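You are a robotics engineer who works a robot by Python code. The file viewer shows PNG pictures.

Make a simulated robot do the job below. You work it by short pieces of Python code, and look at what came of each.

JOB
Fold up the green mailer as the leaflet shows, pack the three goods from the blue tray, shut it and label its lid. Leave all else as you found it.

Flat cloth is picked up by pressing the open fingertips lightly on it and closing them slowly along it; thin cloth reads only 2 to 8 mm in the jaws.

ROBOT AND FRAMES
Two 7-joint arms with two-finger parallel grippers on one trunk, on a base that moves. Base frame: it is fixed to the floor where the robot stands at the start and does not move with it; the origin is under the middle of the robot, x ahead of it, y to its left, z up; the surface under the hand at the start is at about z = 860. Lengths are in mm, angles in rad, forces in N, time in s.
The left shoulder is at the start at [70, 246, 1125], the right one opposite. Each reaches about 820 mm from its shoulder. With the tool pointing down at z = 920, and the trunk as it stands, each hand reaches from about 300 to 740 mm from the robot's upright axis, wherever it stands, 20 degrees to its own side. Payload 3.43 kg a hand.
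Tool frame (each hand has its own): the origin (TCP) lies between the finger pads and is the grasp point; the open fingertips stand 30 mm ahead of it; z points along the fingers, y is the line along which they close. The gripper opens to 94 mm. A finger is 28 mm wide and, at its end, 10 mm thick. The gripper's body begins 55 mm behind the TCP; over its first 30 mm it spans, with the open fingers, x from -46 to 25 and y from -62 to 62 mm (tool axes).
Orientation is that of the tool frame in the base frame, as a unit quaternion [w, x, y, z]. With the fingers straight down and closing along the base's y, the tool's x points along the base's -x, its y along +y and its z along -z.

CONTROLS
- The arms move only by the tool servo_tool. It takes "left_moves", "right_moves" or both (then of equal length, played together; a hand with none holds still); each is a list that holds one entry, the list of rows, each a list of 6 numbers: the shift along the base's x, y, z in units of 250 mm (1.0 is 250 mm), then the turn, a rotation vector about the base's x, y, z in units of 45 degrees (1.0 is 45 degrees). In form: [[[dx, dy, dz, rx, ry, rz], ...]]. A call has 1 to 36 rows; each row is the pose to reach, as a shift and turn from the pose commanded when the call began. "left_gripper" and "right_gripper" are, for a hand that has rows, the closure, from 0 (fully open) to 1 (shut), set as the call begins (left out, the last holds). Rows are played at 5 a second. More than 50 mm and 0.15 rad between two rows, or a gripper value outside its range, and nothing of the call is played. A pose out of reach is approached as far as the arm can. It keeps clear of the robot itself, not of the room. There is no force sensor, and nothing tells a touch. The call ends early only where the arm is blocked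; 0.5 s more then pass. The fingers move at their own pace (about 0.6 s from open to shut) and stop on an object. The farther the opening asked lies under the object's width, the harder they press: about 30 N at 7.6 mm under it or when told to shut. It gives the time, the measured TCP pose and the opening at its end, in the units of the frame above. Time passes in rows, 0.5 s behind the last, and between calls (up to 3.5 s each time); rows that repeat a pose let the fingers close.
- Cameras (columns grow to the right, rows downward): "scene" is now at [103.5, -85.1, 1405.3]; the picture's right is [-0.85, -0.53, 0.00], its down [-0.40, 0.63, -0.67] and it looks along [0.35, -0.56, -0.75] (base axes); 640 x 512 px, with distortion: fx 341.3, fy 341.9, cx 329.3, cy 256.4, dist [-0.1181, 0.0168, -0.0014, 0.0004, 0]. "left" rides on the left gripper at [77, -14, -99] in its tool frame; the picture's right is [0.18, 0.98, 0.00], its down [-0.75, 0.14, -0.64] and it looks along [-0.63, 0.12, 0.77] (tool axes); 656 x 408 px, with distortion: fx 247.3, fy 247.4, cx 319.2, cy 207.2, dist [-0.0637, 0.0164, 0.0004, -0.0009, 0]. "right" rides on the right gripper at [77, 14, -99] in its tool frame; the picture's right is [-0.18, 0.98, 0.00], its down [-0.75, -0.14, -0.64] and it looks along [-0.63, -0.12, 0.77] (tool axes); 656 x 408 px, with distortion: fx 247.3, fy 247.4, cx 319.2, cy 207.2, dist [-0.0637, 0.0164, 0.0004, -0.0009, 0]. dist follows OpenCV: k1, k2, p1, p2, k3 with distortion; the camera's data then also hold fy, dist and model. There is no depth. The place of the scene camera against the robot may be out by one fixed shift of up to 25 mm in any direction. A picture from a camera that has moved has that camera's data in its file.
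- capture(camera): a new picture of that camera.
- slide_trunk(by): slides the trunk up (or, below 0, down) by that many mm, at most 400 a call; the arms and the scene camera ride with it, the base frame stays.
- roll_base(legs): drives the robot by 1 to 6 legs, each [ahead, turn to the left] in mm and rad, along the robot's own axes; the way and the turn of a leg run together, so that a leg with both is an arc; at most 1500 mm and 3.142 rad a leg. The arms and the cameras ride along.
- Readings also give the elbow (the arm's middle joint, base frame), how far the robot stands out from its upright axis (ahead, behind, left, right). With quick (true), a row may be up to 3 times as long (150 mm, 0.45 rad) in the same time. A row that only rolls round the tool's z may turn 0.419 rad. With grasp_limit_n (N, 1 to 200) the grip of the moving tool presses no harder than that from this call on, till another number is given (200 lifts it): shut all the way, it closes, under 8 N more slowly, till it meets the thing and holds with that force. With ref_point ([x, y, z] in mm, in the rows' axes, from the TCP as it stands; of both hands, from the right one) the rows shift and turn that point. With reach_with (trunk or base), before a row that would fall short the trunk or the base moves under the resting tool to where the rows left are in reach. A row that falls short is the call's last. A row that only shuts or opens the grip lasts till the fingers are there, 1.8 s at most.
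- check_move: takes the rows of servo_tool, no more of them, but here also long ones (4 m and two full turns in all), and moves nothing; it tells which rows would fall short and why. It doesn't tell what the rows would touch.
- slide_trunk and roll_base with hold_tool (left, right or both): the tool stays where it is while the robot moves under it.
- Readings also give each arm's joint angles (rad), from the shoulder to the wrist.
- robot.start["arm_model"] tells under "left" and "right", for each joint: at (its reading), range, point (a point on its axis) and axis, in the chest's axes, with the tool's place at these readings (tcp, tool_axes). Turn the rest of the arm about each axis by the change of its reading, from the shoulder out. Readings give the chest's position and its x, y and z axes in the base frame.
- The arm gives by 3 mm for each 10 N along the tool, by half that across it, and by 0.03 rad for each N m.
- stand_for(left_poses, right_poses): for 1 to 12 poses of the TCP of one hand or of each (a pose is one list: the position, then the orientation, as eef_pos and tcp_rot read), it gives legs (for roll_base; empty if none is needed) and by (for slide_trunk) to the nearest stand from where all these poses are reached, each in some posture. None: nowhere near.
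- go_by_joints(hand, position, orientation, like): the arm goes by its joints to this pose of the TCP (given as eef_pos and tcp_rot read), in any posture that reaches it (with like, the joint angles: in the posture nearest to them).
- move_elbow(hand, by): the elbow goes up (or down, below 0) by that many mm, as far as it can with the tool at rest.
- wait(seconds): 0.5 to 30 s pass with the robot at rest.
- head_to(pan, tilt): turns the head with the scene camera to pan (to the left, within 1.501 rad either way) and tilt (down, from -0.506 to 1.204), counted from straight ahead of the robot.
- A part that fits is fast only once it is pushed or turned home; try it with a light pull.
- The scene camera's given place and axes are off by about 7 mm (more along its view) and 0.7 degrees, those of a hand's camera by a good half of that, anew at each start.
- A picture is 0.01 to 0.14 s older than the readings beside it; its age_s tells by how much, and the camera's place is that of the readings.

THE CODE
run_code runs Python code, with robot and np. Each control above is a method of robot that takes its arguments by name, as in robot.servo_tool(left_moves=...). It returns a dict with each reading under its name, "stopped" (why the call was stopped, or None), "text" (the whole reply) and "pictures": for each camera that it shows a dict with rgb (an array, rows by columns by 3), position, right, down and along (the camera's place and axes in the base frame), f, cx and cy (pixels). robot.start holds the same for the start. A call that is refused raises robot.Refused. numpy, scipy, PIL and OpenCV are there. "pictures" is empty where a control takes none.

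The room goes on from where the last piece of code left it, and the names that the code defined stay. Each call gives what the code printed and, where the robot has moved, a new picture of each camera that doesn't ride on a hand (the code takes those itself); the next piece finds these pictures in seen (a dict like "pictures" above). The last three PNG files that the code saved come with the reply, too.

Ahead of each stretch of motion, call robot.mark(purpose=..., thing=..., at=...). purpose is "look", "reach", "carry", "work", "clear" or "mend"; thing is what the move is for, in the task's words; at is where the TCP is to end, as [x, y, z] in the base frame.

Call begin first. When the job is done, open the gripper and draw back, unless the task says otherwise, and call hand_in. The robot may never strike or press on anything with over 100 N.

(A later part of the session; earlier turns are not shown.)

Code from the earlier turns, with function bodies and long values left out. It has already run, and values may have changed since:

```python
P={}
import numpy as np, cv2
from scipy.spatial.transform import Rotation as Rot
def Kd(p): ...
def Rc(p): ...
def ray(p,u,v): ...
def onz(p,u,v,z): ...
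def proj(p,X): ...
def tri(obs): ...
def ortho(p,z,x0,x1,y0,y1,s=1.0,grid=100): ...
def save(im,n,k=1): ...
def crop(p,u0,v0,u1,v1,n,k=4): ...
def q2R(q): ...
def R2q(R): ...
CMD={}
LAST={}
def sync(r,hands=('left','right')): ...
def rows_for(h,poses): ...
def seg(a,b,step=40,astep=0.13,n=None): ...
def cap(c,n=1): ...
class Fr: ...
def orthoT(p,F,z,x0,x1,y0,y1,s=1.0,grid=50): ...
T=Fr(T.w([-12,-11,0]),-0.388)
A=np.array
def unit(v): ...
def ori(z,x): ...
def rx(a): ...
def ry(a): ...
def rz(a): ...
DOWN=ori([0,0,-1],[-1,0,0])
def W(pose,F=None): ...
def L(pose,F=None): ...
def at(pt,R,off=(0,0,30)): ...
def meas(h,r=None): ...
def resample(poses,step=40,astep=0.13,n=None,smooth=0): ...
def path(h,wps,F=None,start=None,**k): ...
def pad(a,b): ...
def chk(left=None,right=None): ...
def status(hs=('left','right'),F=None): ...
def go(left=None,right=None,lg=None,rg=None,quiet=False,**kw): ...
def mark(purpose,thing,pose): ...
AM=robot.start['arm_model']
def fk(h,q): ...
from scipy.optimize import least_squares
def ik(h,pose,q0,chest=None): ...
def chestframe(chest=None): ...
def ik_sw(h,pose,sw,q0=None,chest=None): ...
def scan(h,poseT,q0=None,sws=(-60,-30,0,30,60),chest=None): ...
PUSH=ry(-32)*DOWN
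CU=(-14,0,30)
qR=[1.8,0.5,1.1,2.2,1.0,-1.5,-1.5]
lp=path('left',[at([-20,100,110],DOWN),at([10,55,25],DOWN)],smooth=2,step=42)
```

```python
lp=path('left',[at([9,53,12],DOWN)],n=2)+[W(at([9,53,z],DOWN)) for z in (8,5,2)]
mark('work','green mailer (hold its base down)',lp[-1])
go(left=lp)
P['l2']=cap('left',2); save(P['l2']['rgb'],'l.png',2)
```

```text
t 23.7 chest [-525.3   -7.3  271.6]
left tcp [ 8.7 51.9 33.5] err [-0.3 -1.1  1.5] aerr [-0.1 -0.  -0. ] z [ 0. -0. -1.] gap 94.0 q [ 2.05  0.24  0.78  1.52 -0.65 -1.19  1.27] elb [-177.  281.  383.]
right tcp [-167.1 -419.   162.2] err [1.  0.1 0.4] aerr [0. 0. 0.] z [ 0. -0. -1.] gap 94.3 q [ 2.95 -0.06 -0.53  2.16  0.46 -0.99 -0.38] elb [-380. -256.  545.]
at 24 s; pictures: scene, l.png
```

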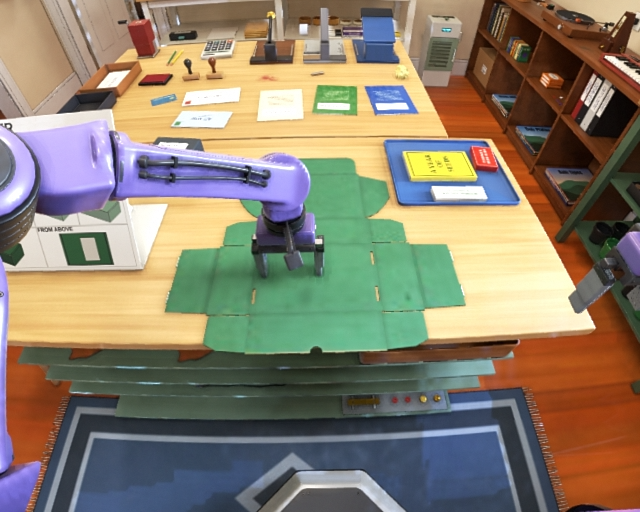

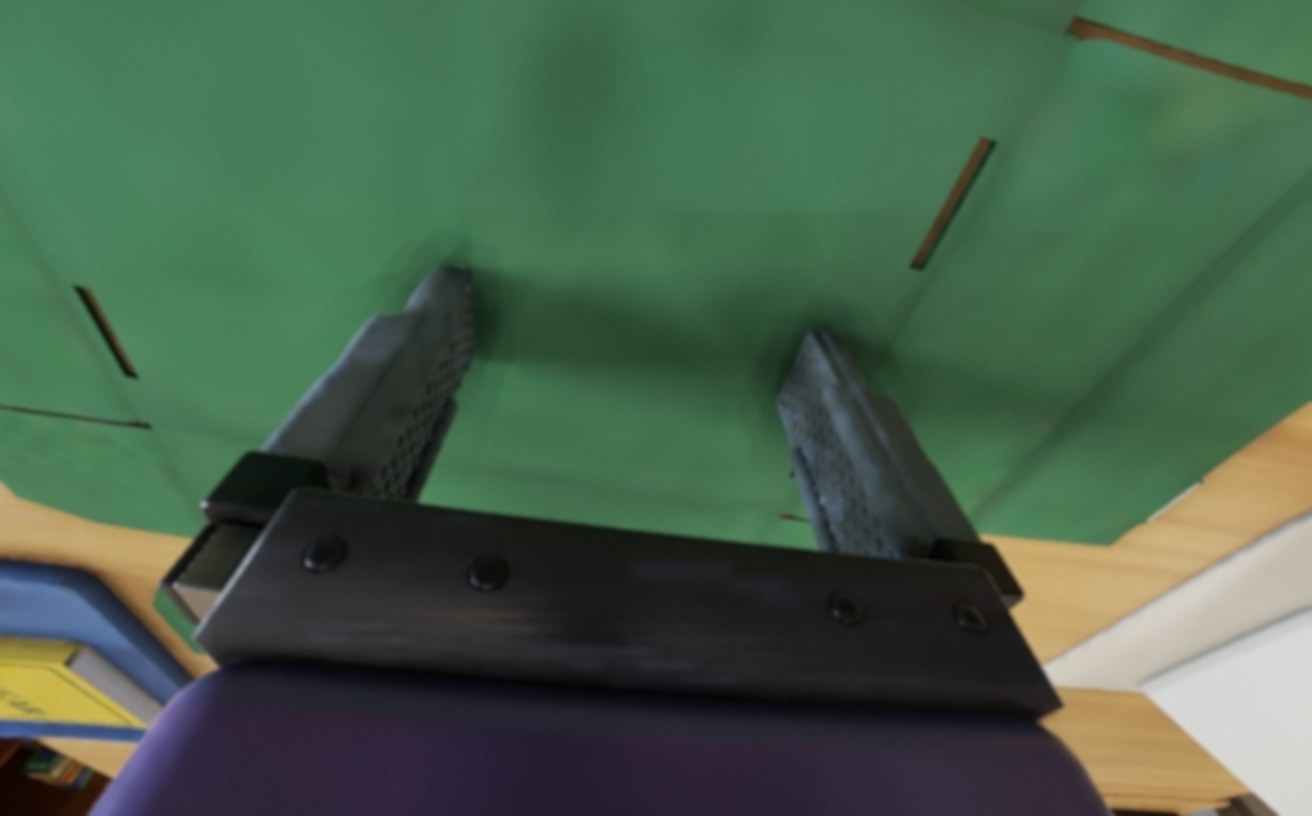

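```python
print(T.l(P['l1']['position']),T.l(P['l2']['position']))
for a,b in [((122,250),(82,287)),((162,337),(131,377)),((933,112),(989,140)),((876,232),(917,268))]:
    X,e=tri([(P['l1'],a[0]/2-.25,a[1]/2-.25),(P['l2'],b[0]/2-.25,b[1]/2-.25)]); print(T.l(X).round(1),np.round(e,1))
go(left=[W(at([9,53,z],DOWN)) for z in (0,-2)])
P['l3']=cap('left',2); status()
print(np.abs(P['l3']['rgb'].astype(float)-P['l2']['rgb']).mean())
```

```text
[-67.10244483  42.99672994 154.5       ] [-68.88366301  37.83947662 133.3       ]
[  13.7 -102.1   13.3] [0. 0.]
[  45.3 -103.8   12.7] [0.2 0.2]
[-62.4 124.1   4.2] [0.2 0.2]
[-28.4 125.2   2.1] [0.2 0.2]
t 24.4 chest [-526.    -6.8  271.7]
left tcp [ 8.6 51.9 33.4] err [-0.4 -1.1  5.4] aerr [ 0.  -0.2 -0. ] z [ 0.  0. -1.] gap 94.0 q [ 2.05  0.23  0.78  1.51 -0.65 -1.19  1.27] elb [-181.  277.  378.]
right tcp [-169.8 -419.2  162.3] err [-1.6 -0.1  0.5] aerr [0. 0. 0.] z [ 0. -0. -1.] gap 94.3 q [ 2.95 -0.06 -0.53  2.16  0.46 -0.99 -0.38] elb [-379. -253.  547.]
left tcp [ 8.6 51.9 33.4] err [-0.4 -1.1  5.4] aerr [ 0.  -0.2 -0. ] z [ 0.  0. -1.] gap 94.0 q [ 2.05  0.23  0.78  1.51 -0.65 -1.19  1.27] elb [-181.  277.  378.]
right tcp [-169.8 -419.2  162.3] err [-1.6 -0.1  0.5] aerr [0. 0. 0.] z [ 0. -0. -1.] gap 94.3 q [ 2.95 -0.06 -0.53  2.16  0.46 -0.99 -0.38] elb [-379. -253.  547.]
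3.4171424159094532
at 24 s; pictures: scene
```

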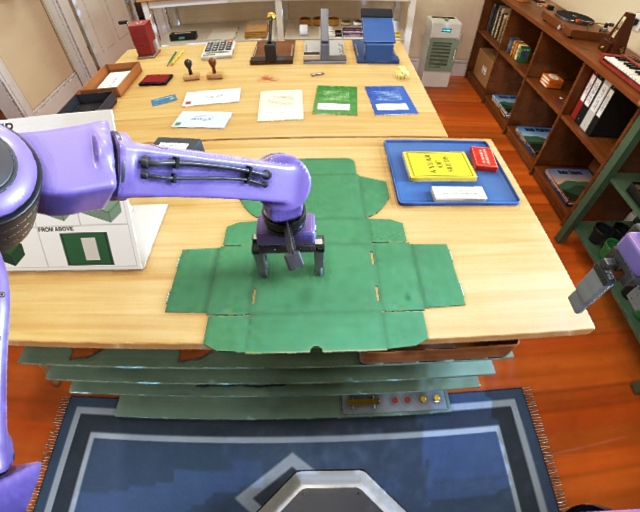

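```python
qR=[1.6,0.5,1.1,2.3,-2.0,-1.7,2.2]
for pit in (32,25):
  PUSH=ry(-pit)*DOWN
  for nm,ps in [('pre',at([-176,-55,12],PUSH,CU)),('start',at([-146,-55,-30],PUSH,CU)),('mid',at([-125,-55,45],PUSH,CU)),('end',at([-50,-55,50],PUSH,CU))]:
    print(pit,nm); scan('right',ps,qR,sws=(0,20,40))
save(orthoT(P['r1'],T,3.4,-200,200,-320,100,2.5,grid=20),'o1.png')
```

```text
32 pre
   0 [ 1.11  0.51  1.57  2.46 -1.65 -2.39  2.66] 0.0 0.0 [-228. -379.  149.]
   20 [ 1.5   0.47  1.32  2.46 -1.64 -2.07  2.69] 0.0 0.0 [-197. -369.  240.]
   40 [ 1.85  0.35  1.12  2.46 -1.64 -1.73  2.71] 0.0 0.0 [-193. -339.  332.]
32 start
   0 [ 1.    0.55  1.57  2.35 -1.92 -2.19  2.41] 0.0 0.0 [-247. -389.  125.]
   20 [ 1.39  0.5   1.28  2.35 -1.85 -1.95  2.53] 0.0 0.0 [-206. -378.  209.]
   40 [ 1.73  0.37  1.05  2.35 -1.81 -1.67  2.62] 0.0 0.0 [-188. -344.  296.]
32 mid
   0 [ 1.37  0.54  1.57  2.37 -1.58 -2.14  2.47] 0.0 0.0 [-210. -388.  213.]
   20 [ 1.75  0.5   1.29  2.37 -1.57 -1.8   2.47] 0.0 0.0 [-202. -376.  307.]
   40 [ 2.1   0.36  1.06  2.37 -1.57 -1.45  2.47] 0.0 0.0 [-218. -342.  394.]
32 end
   0 [ 1.44  0.55  1.57  2.15 -1.64 -1.92  2.19] 0.0 0.0 [-208. -389.  231.]
   20 [ 1.81  0.5   1.25  2.15 -1.6  -1.6   2.2 ] 0.0 0.0 [-205. -377.  320.]
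   40 [ 2.13  0.36  0.99  2.15 -1.57 -1.27  2.21] 0.0 0.0 [-220. -341.  400.]
25 pre
   0 [ 1.24  0.53  1.57  2.43 -1.52 -2.23  2.58] 0.0 0.0 [-217. -383.  180.]
   20 [ 1.62  0.48  1.31  2.43 -1.53 -1.87  2.56] 0.0 0.0 [-198. -373.  273.]
   40 [ 1.97  0.36  1.09  2.43 -1.54 -1.51  2.55] 0.0 0.0 [-203. -341.  364.]
25 start
   0 [ 1.11  0.56  1.57  2.31 -1.74 -2.1   2.38] 0.0 0.0 [-234. -390.  149.]
   20 [ 1.49  0.51  1.28  2.31 -1.71 -1.8   2.43] 0.0 0.0 [-202. -379.  236.]
   40 [ 1.83  0.37  1.03  2.31 -1.69 -1.49  2.48] 0.0 0.0 [-193. -344.  323.]
25 mid
   0 [ 1.45  0.55  1.57  2.31 -1.44 -2.04  2.38] 0.0 0.0 [-208. -390.  234.]
   20 [ 1.83  0.5   1.28  2.31 -1.44 -1.67  2.34] 0.0 0.0 [-207. -378.  327.]
   40 [ 2.17  0.37  1.04  2.31 -1.43 -1.3   2.29] 0.0 0.0 [-228. -343.  412.]
25 end
   0 [ 1.49  0.54  1.57  2.08 -1.48 -1.87  2.11] 0.0 0.0 [-205. -387.  246.]
   20 [ 1.85  0.49  1.25  2.08 -1.44 -1.53  2.08] 0.0 0.0 [-207. -375.  333.]
   40 [ 2.17  0.35  0.97  2.08 -1.38 -1.19  2.03] 0.0 0.0 [-225. -338.  410.]
at 24 s; pictures: o1.png
```

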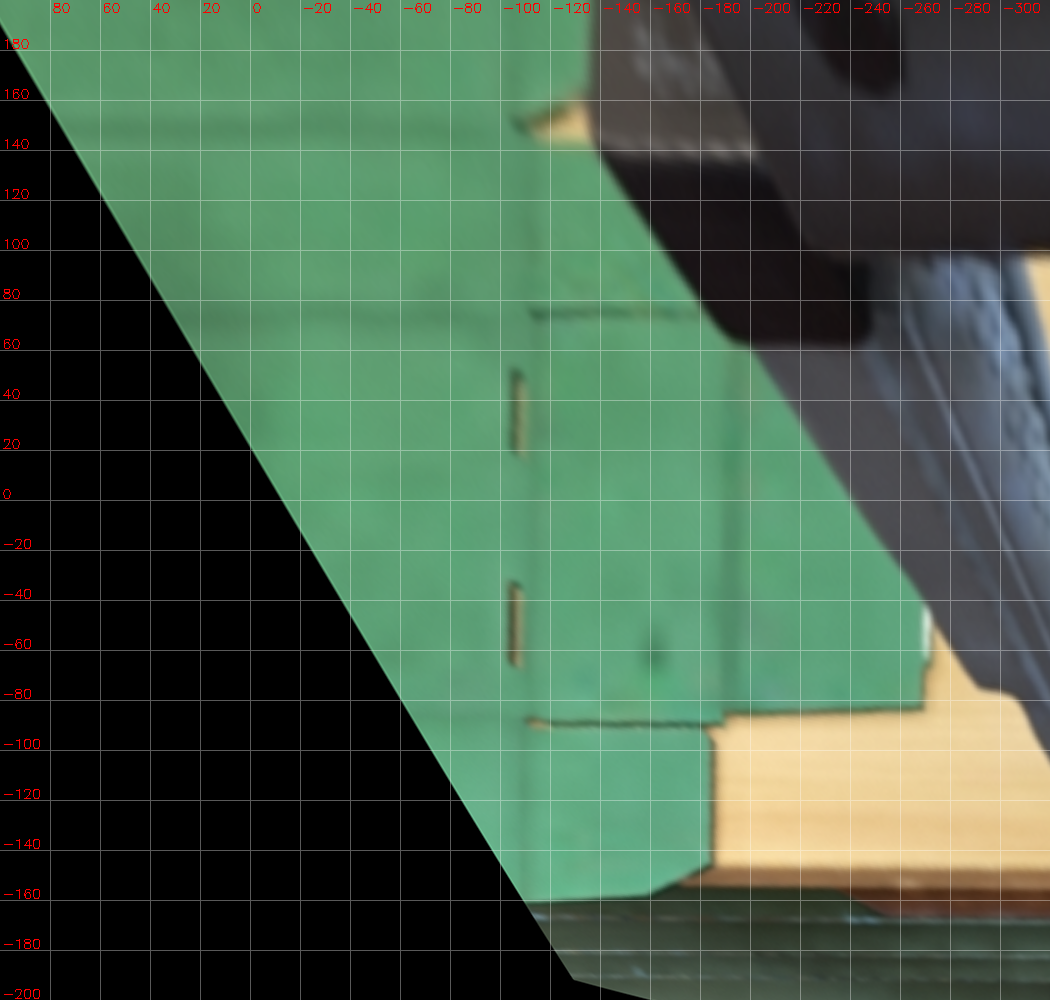

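```python
PUSH=ry(-30)*DOWN
pre=at([-168,-70,60],ry(-18)*DOWN,CU)
q1,e,e2,el=ik_sw('right',W(pre),20,qR); print(q1.round(2),e,el)
q0=A(LAST['right_joint angles']); c,C=chestframe()
for t in np.linspace(0,1,11):
    a,b,pts=fk('right',q0+(q1-q0)*t); tip=T.l(C@(a+30*b[:,2])+c)
    print(round(t,1),tip.round(),(T.M.T@C@b[:,2]).round(2),T.l(C@pts[3]+c).round())
```

```text
[ 1.97  0.55  1.27  2.4  -1.24 -1.6   2.3 ] 2.9541128491594193e-13 [-223.93370863 -391.28374193  358.95886043]
0.0 [-168. -420.  126.] [ 0.  0. -1.] [-383. -256.  546.]
0.1 [-197. -375.   81.] [-0.23 -0.   -0.97] [-355. -270.  535.]
0.2 [-227. -340.   50.] [-0.41 -0.06 -0.91] [-328. -283.  522.]
0.3 [-252. -312.   29.] [-0.51 -0.17 -0.84] [-304. -296.  506.]
0.4 [-268. -287.   14.] [-0.53 -0.28 -0.8 ] [-284. -309.  488.]
0.5 [-273. -262.    3.] [-0.47 -0.37 -0.8 ] [-266. -322.  468.]
0.6 [-269. -232.   -4.] [-0.36 -0.41 -0.84] [-251. -335.  447.]
0.7 [-256. -195.   -6.] [-0.22 -0.39 -0.9 ] [-239. -349.  426.]
0.8 [-236. -153.    1.] [-0.05 -0.3  -0.95] [-231. -363.  403.]
0.9 [-211. -110.   21.] [ 0.13 -0.16 -0.98] [-226. -377.  381.]
1.0 [-181.  -70.   56.] [ 0.31  0.   -0.95] [-224. -391.  359.]
at 24 s; pictures: none, as the robot has not moved
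```

```python
def gbj(h,poseT,like=None,F=None):
    w=W(poseT,F); kw=dict(hand=h,position=[float(v) for v in w[0]],orientation=R2q(w[1]))
    if like is not None: kw['like']=[float(v) for v in like]
    r=robot.go_by_joints(**kw); LAST.update(r); CMD[h]=w; print(r['stopped'],r['time_s']); status()
mark('reach','front wall of the green mailer',W(pre))
gbj('right',pre,q1)
P['r2']=cap('right',3); P['s2']=cap('scene',3)
save(P['r2']['rgb'],'r.png',2)
save(orthoT(P['r2'],T,3.4,-200,100,-280,200,2.5,grid=20),'o1.png')
```

```text
None 28.2
left tcp [ 8.6 51.9 33.4] err [-0.4 -1.1  5.4] aerr [ 0.  -0.2 -0. ] z [ 0.  0. -1.] gap 94.0 q [ 2.05  0.23  0.78  1.51 -0.64 -1.19  1.27] elb [-178.  279.  377.]
right tcp [-191.4  -70.2   82.9] err [-0.8 -0.2 -1.3] aerr [-0.  -0.2 -0.2] z [ 0.31 -0.   -0.95] gap 94.3 q [ 2.06  0.52  1.18  2.41 -1.26 -1.48  2.27] elb [-226. -380.  381.]
at 28 s; pictures: scene, r.png, o1.png
```

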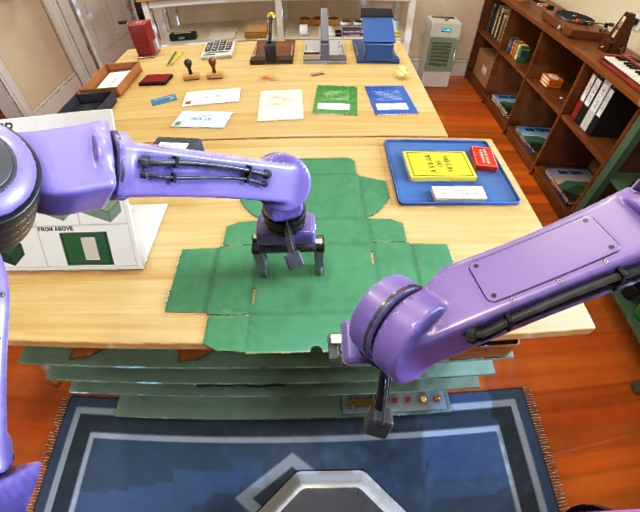

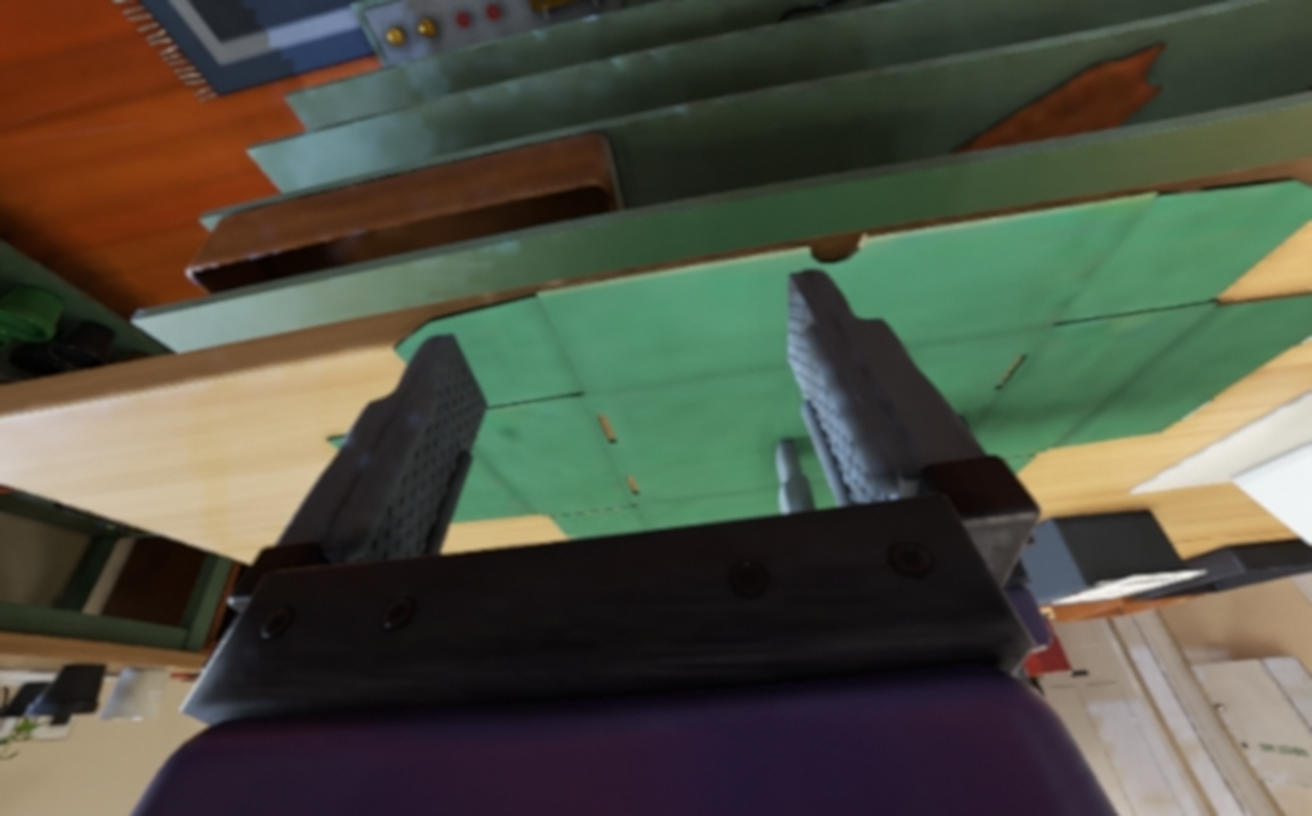

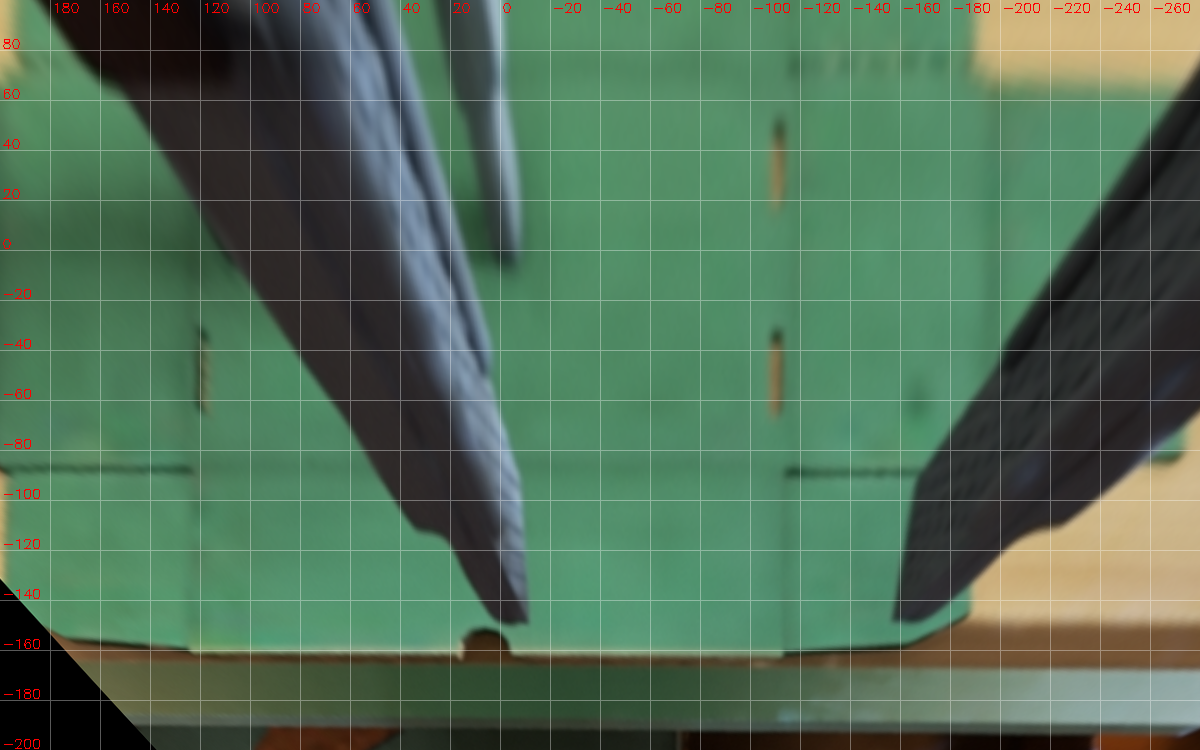

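```python
def gfeat(im):
    f=im.astype(np.float32)+8; s=f.sum(-1)
    g=(f[...,1]-0.5*(f[...,0]+f[...,2]))/s; rr=(f[...,1]-f[...,0])/s
    return np.clip(rr/np.percentile(rr[rr>0.08],50),0,1) if (rr>0.08).any() else rr*0
S=2.0; X1,Y1=420,320
def oimg(p): return orthoT(p,T,3.4,-200,X1,-320,Y1,S,grid=0)
ref=gfeat(oimg(P['front']))
feats=[(43,119),(-42,119),(42,-110),(-42,-111),(-148,4),(77,283),(-73,283),(73,-272),(-74,-272),(-80,200),(-81,-192),(83,202),(81,-192),(137,198),(136,-188),(285,180),(280,-172),(160,122),(159,-115),(310,112),(308,-103),(378,103),(376,-95)]
names=['scene','leaf2','floor','front','s2','right2','r1','r2','l1','l2']
camof=dict(scene='scene',leaf2='scene',floor='scene',front='scene',s2='scene',right2='right',r1='right',r2='right',l1='left',l2='left')
obs=[]
for nm in names:
    im=gfeat(oimg(P[nm])); line=[]
    for j,(x,y) in enumerate(feats):
        r0=int((X1-x)*S); c0=int((Y1-y)*S); hx=int((22 if j<4 else 14)*S); hy=int((9 if j<4 else 14)*S); m=int(13*S)
        tp=ref[r0-hx:r0+hx+1,c0-hy:c0+hy+1]; se=im[max(r0-hx-m,0):r0+hx+m+1,max(c0-hy-m,0):c0+hy+m+1]
        if se.shape!=(2*(hx+m)+1,2*(hy+m)+1): continue
        cc=cv2.matchTemplate(cv2.GaussianBlur(se,(0,0),1.5),cv2.GaussianBlur(tp,(0,0),1.5),cv2.TM_CCOEFF_NORMED)
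        _,mx,_,loc=cv2.minMaxLoc(cc)
        if mx>(0.85 if j<4 else 0.97) and 0<loc[0]<2*m and 0<loc[1]<2*m:
            xx=x-(loc[1]-m)/S; yy=y-(loc[0]-m)/S
            uv=proj(P[nm],T.w([xx,yy,3.4]))
            if np.isfinite(uv).all() and 4<uv[0]<P[nm]['rgb'].shape[1]-4 and 4<uv[1]<P[nm]['rgb'].shape[0]-4:
                obs.append((nm,j,uv)); line.append(f'{j}:({xx-x:.1f},{yy-y:.1f})')
    print(nm,' '.join(line))
```

```text
scene 0:(8.0,-3.5) 1:(9.0,-3.0) 2:(8.0,-1.5) 4:(8.5,-3.0) 5:(8.0,-5.0) 6:(8.0,-4.5) 9:(9.0,-4.0) 11:(9.0,-3.5) 12:(9.0,-2.0) 13:(9.0,-4.0) 14:(9.5,-3.0) 15:(9.5,-4.5) 16:(10.5,-3.0) 19:(10.5,-4.0) 21:(10.0,-5.0)
leaf2 1:(4.0,-1.0) 5:(2.5,-3.0) 6:(3.0,-2.5) 9:(4.0,-2.0) 11:(3.0,-1.0) 13:(2.5,-2.0) 15:(2.0,-2.0) 17:(3.0,-0.5) 19:(2.0,0.0) 21:(2.0,-1.5)
floor 0:(12.0,-6.5) 1:(12.0,-6.0) 5:(12.0,-6.5) 6:(11.0,-6.0) 9:(11.5,-6.0)
front 0:(0.0,0.0) 1:(0.0,0.0) 2:(0.0,0.0) 3:(0.0,0.0) 4:(0.0,0.0) 5:(0.0,0.0) 6:(0.0,0.0) 7:(0.0,0.0) 8:(0.0,0.0) 9:(0.0,0.0) 10:(0.0,0.0) 11:(0.0,0.0) 12:(0.0,0.0) 13:(0.0,0.0) 14:(0.0,0.0) 15:(0.0,0.0) 16:(0.0,0.0) 17:(0.0,0.0) 18:(0.0,0.0) 19:(0.0,0.0) 20:(0.0,0.0) 21:(0.0,0.0) 22:(0.0,0.0)
s2 1:(0.0,0.0) 2:(0.0,0.0) 4:(0.0,0.0) 5:(0.0,0.0) 6:(0.0,0.0) 7:(-0.5,-0.5) 9:(0.0,0.0) 11:(0.0,0.0) 12:(0.0,0.0) 13:(-0.5,0.0) 14:(-0.5,0.0) 16:(0.0,0.0) 18:(0.0,-0.5) 20:(-0.5,-0.5) 22:(0.0,0.0)
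right2 0:(-3.0,-2.0) 1:(-2.5,-1.0) 2:(-3.5,-2.5) 5:(-3.0,-3.5) 6:(-3.0,-1.5) 9:(-2.5,-0.5) 11:(-3.0,-2.5) 13:(-4.0,-3.5) 14:(-4.0,-5.0) 16:(-3.5,-5.5) 17:(-3.5,-3.0) 18:(-3.5,-4.0)
r1 2:(-8.0,2.5) 3:(-8.0,4.5) 8:(-8.5,3.0) 10:(-8.0,4.0) 19:(-10.0,-1.0) 20:(-8.0,-2.5) 21:(-9.5,-0.5) 22:(-7.5,3.5)
r2 1:(-9.5,-1.0) 2:(-9.5,0.0) 3:(-8.5,0.5) 5:(-11.0,-5.0) 7:(-7.5,2.0) 9:(-8.0,1.0) 11:(-11.5,-4.0) 12:(-9.5,-1.5)
l1 1:(-4.5,5.0) 2:(-6.0,-1.0) 5:(-0.5,6.0) 9:(-5.0,8.5) 14:(-4.5,-6.5)
l2 1:(-4.5,4.5) 5:(0.5,7.5) 14:(-3.0,-8.5)
at 28 s; pictures: none, as the robot has not moved
```

```python
def zoom(p,u0,v0,u1,v1,k=8,g=10,gam=1.0):
    im=p['rgb'][v0:v1,u0:u1]
    if gam!=1: im=(255*(im/255.)**gam).astype(np.uint8)
    im=cv2.resize(im,None,fx=k,fy=k,interpolation=cv2.INTER_CUBIC)
    if g:
        ov=im.copy()
        for u in range(-(-u0//g)*g,u1,g):
            c=int((u-u0+0.5)*k); cv2.line(ov,(c,0),(c,im.shape[0]),(255,255,255),1)
        for v in range(-(-v0//g)*g,v1,g):
            r=int((v-v0+0.5)*k); cv2.line(ov,(0,r),(im.shape[1],r),(255,255,255),1)
        im=cv2.addWeighted(im,0.75,ov,0.25,0)
        for u in range(-(-u0//g)*g,u1,g): cv2.putText(im,str(u),(int((u-u0+0.5)*k)+2,12),0,0.4,(255,0,0),1)
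        for v in range(-(-v0//g)*g,v1,g): cv2.putText(im,str(v),(2,int((v-v0+0.5)*k)-2),0,0.4,(255,0,0),1)
    return im
save(np.vstack([zoom(P['l1'],180,120,460,240,5,gam=0.7),zoom(P['r2'],180,120,460,240,5,gam=0.7)]),'a.png')
save(zoom(P['s2'],240,220,340,290,12),'b.png')
```

```text
at 28 s; pictures: a.png, b.png
```

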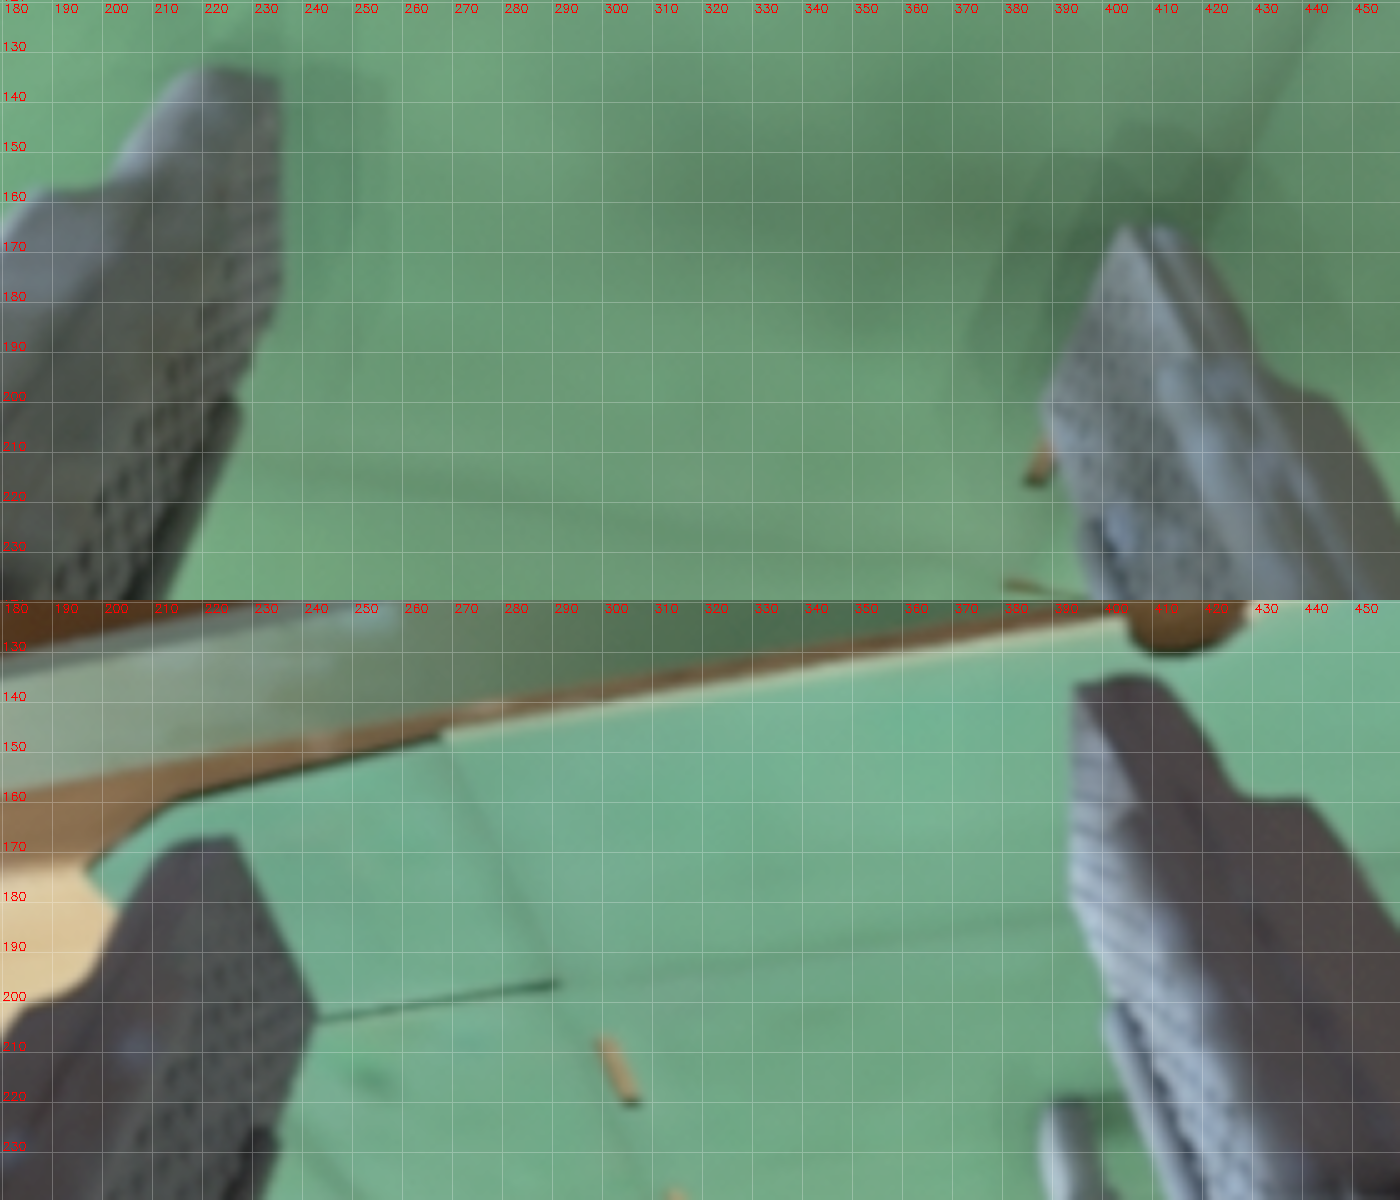

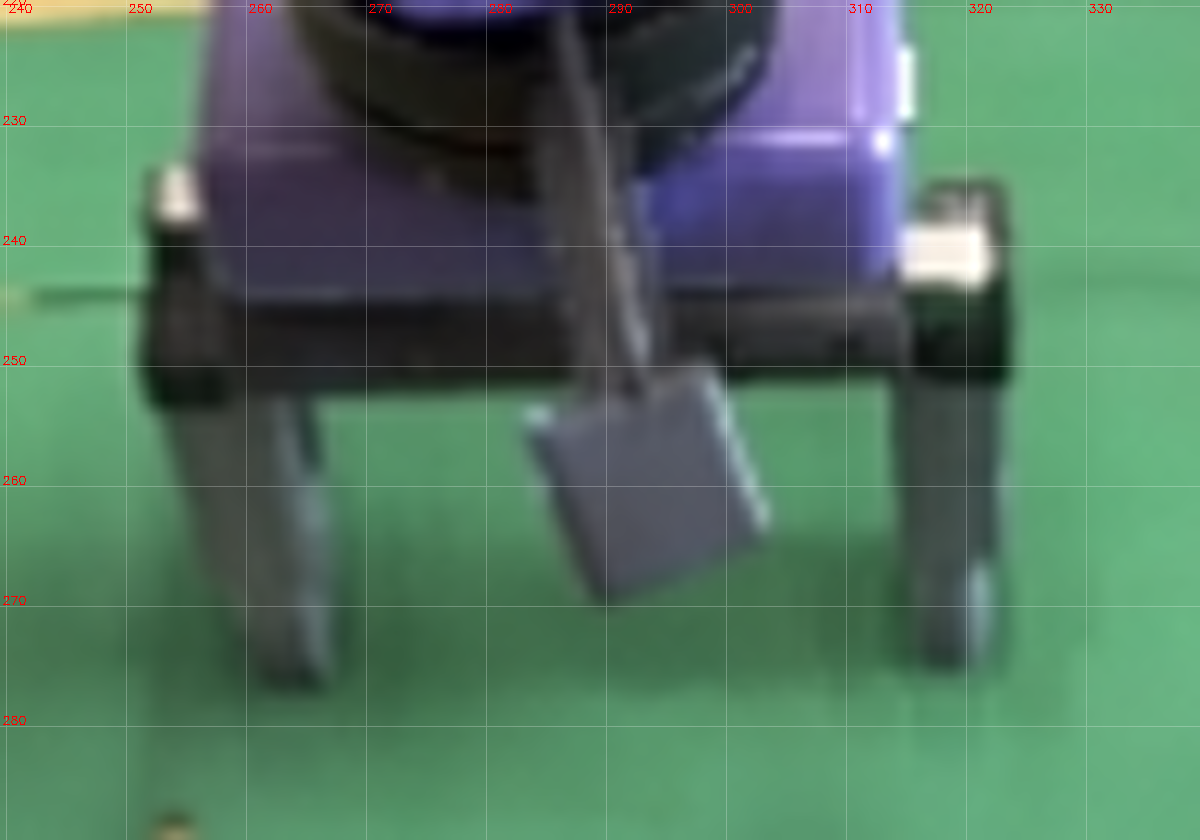

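```python
head0={nm:(0.006 if nm in('scene','leaf2','floor','right2') else -0.423) for nm in names}
def corr(p,cam,cal,hd=None):
    q=dict(p); R=Rc(p).T; v=cal[cam]
    pos=A(p['position'],float)+R@v[3:6]
    if cam=='scene':
        hd=LAST['robot x, y, heading'][2] if hd is None else hd
        pos=pos+Rot.from_rotvec([0,0,hd]).apply(v[6:9])
    R=R@Rot.from_rotvec(v[:3]).as_matrix()
    q['position']=pos; q['right'],q['down'],q['along']=R.T; return q
LP=(A(LAST['left_eef_pos']),q2R(LAST['left_tcp_rot'])); RP=meas('right')
P['l4']=cap('left',1)
fo=[('l4','left',LP,(1,-1),(235.5,135.3)),('l4','left',LP,(1,1),(404.3,164.3)),('l4','left',LP,(-1,-1),(236,180)),('l4','left',LP,(-1,1),(388,200.5)),
    ('r2','right',RP,(1,-1),(226.5,166.5)),('r2','right',RP,(1,1),(394.2,136.3)),('r2','right',RP,(-1,-1),(243,202)),('r2','right',RP,(-1,1),(393.3,180)),
    ('s2','scene',LP,(1,1),(267,276.7)),('s2','scene',LP,(1,-1),(315.7,275.3)),('r2','right',LP,(1,-1),(398.5,219.5))]
ob2=[o for o in obs if not(o[0]=='r1' and o[1] in(19,20,21,22)) and not (o[0]=='r2' and o[1] in (7,))]
ob2+= [('l1',3,None)][:0]
def unpack(v): return dict(scene=v[:9],left=v[9:15],right=v[15:21]),v[21:24],v[24:27],v[27:].reshape(-1,2)
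def res(v,verbose=False):
    cal,fg,b0,pts=unpack(v); out=[]
    cp={nm:corr(P[nm],camof[nm],cal,head0[nm]) for nm in names}; cp['l4']=corr(P['l4'],'left',cal)
    for nm,j,uv in ob2:
        X=T.w([pts[j,0],pts[j,1],3.0])
        if head0[nm]>0: X=Rot.from_rotvec([0,0,b0[2]]).apply(X)+[b0[0],b0[1],0]
        e=proj(cp[nm],X)-uv; out+=list(e/(0.5 if camof[nm]=='scene' else 0.9))
        if verbose and np.abs(e).max()>1: print(nm,j,e.round(1))
    for nm,cam,ps,sg,uv in fo:
        X=ps[0]+ps[1].apply([sg[0]*fg[0],sg[1]*fg[1],fg[2]]); e=proj(cp[nm],X)-uv; out+=list(e/0.7)
        if verbose: print('f',nm,e.round(1))
    out+=list(cal['scene'][:3]/0.012)+list(cal['scene'][3:6]/7)+list(cal['scene'][6:9]/12)
    for c in('left','right'): out+=list(cal[c][:3]/0.007)+list(cal[c][3:6]/4)
    out+=[(fg[0]-13)/2,(fg[1]-47)/0.7,(fg[2]-30)/0.5,b0[0]/1.5,b0[1]/1.5,b0[2]/0.002]
    out+=list((pts-A(feats)).ravel()/30)
    return A(out)
v0=np.r_[np.zeros(21),13,47,30,0,0,0,A(feats,float).ravel()]
sol=least_squares(res,v0,loss='soft_l1',x_scale='jac'); CAL,fg,b0,pts=unpack(sol.x); res(sol.x,True)
print({k:v.round(3) for k,v in CAL.items()},fg,b0); print(np.c_[A(feats),pts.round(1)])
_cap=cap
def cap(c,n=2): return corr(_cap(c,n),c,CAL)
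PC={nm:corr(P[nm],camof[nm],CAL,head0[nm]) for nm in names}
save(orthoT(PC['front'],T,3,-180,400,-300,310,2.2,grid=20),'o1.png')
```

```text
right2 1 [-1.1 -0.4]
r2 1 [0.1 1.7]
r2 9 [-1.   1.5]
l2 1 [1.6 0.4]
f l4 [-0.1 -0.3]
f l4 [0.2 0.7]
f l4 [ 0.3 -1.9]
f l4 [-0.7  1.4]
f r2 [-0.1 -0.7]
f r2 [-0.5  0.4]
f r2 [1.3 0.1]
f r2 [ 0.4 -0.9]
f s2 [-0.4  0. ]
f s2 [0.6 0. ]
f r2 [-2.1 -0.1]
{'scene': array([-1.0000e-03,  1.1000e-02,  3.0000e-03, -1.0680e+00,  1.1536e+01,
        1.0863e+01,  9.6500e-01,  9.2390e+00,  1.1508e+01]), 'left': array([ 0.000e+00,  4.000e-03, -5.000e-03, -2.740e-01, -1.514e+00,
        5.690e+00]), 'right': array([-9.000e-03, -1.000e-03,  4.000e-03,  4.166e+00, -2.682e+00,
        4.254e+00])} [13.77388717 47.3968825  28.54690194] [1.25028896e+00 6.32293253e-01 1.16355678e-04]
[[  43.   119.    38.3  120.8]
 [ -42.   119.   -45.4  121.4]
 [  42.  -110.    36.4 -105.9]
 [ -42.  -111.   -47.3 -106.6]
 [-148.     4.  -151.4    8.4]
 [  77.   283.    72.7  282. ]
 [ -73.   283.   -75.7  283.7]
 [  73.  -272.    66.6 -268.4]
 [ -74.  -272.   -79.6 -266.9]
 [ -80.   200.   -83.1  202.5]
 [ -81.  -192.   -86.  -187. ]
 [  83.   202.    78.4  202.5]
 [  81.  -192.    74.8 -188.5]
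 [ 137.   198.   131.4  197.7]
 [ 136.  -188.   128.9 -185.4]
 [ 285.   180.   277.8  178.3]
 [ 280.  -172.   272.4 -170.4]
 [ 160.   122.   154.4  122.7]
 [ 159.  -115.   152.5 -112.6]
 [ 310.   112.   302.8  111.4]
 [ 308.  -103.   300.1 -102. ]
 [ 378.   103.   369.6  101.1]
 [ 376.   -95.   367.7  -94.4]]
at 28 s; pictures: o1.png
```

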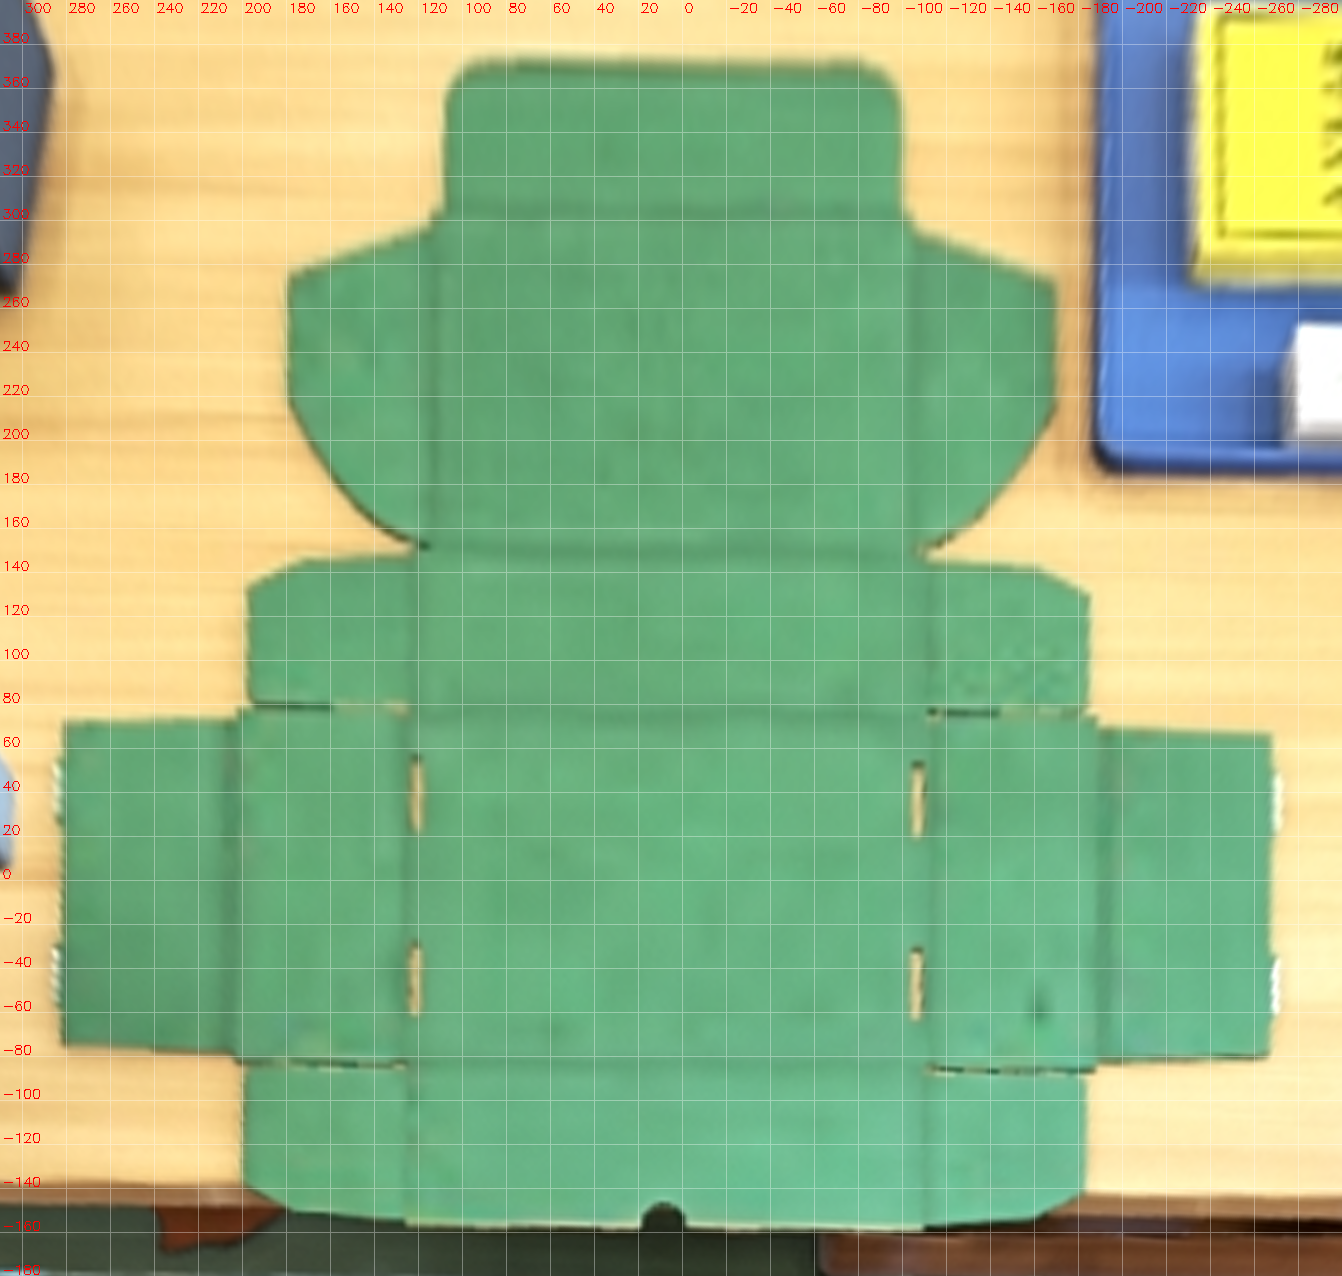

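```python
B=Fr(T.w([-4.4,7.4,0]),T.yaw-0.0083)
def fw(phi,r=58,y=-62,R=None):
    a=np.radians(phi); return at([-79-r*np.cos(a),y,2.5+r*np.sin(a)],R or PUSH,CU)
app=path('right',[at([-172,-66,12],PUSH,CU),at([-153,-62,-20],PUSH,CU),at([-143,-62,-23],PUSH,CU)],B,step=20,smooth=1)
fold=path('right',[at([-142.5,-62,5],PUSH,CU)]+[fw(p,r) for p,r in [(15,63),(25,62),(35,61),(45,60),(60,58),(75,58),(90,58),(104,58)]],B,start=app[-1],step=12)
chk(right=app+fold); print(len(app),len(fold))
```

```text
every row is in reach
6 12
at 28 s; pictures: scene
```

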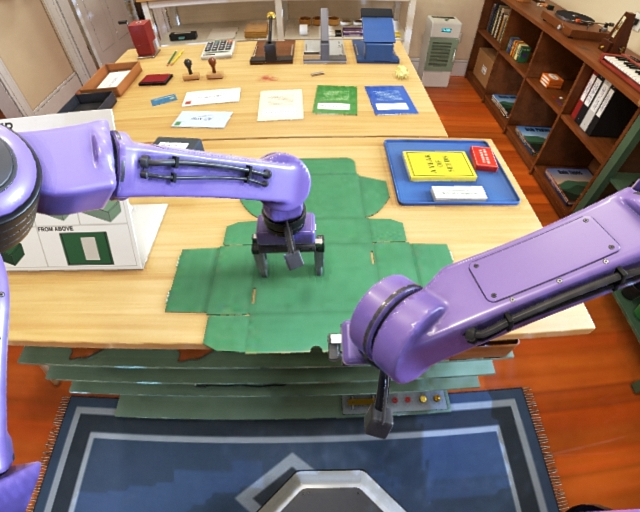

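```python
mark('reach','front wall of the green mailer',app[-1])
go(right=app,rg=1,quiet=True)
mark('work','front wall of the green mailer',fold[-1])
go(right=fold)
P['f1r']=cap('right'); P['f1l']=cap('left'); P['f1s']=cap('scene')
save(P['f1r']['rgb'],'r.png',2); save(P['f1l']['rgb'],'l.png',2)
```

```text
t 32.8 chest [-526.6   -7.2  271.6]
left tcp [ 9.6 51.5 33.2] err [ 0.6 -1.5  5.2] aerr [ 0.  -0.2  0.2] z [ 0.  0. -1.] gap 93.8 q [ 2.05  0.23  0.78  1.51 -0.65 -1.19  1.28] elb [-180.  274.  378.]
right tcp [-98.9 -55.   79.3] err [-1.9 -1.2  1.5] aerr [0.  0.2 0.2] z [ 0.5  -0.   -0.87] gap 0.0 q [ 2.    0.44  1.13  2.2  -1.51 -1.45  2.23] elb [-209. -362.  368.]
at 33 s; pictures: scene, r.png, l.png
```

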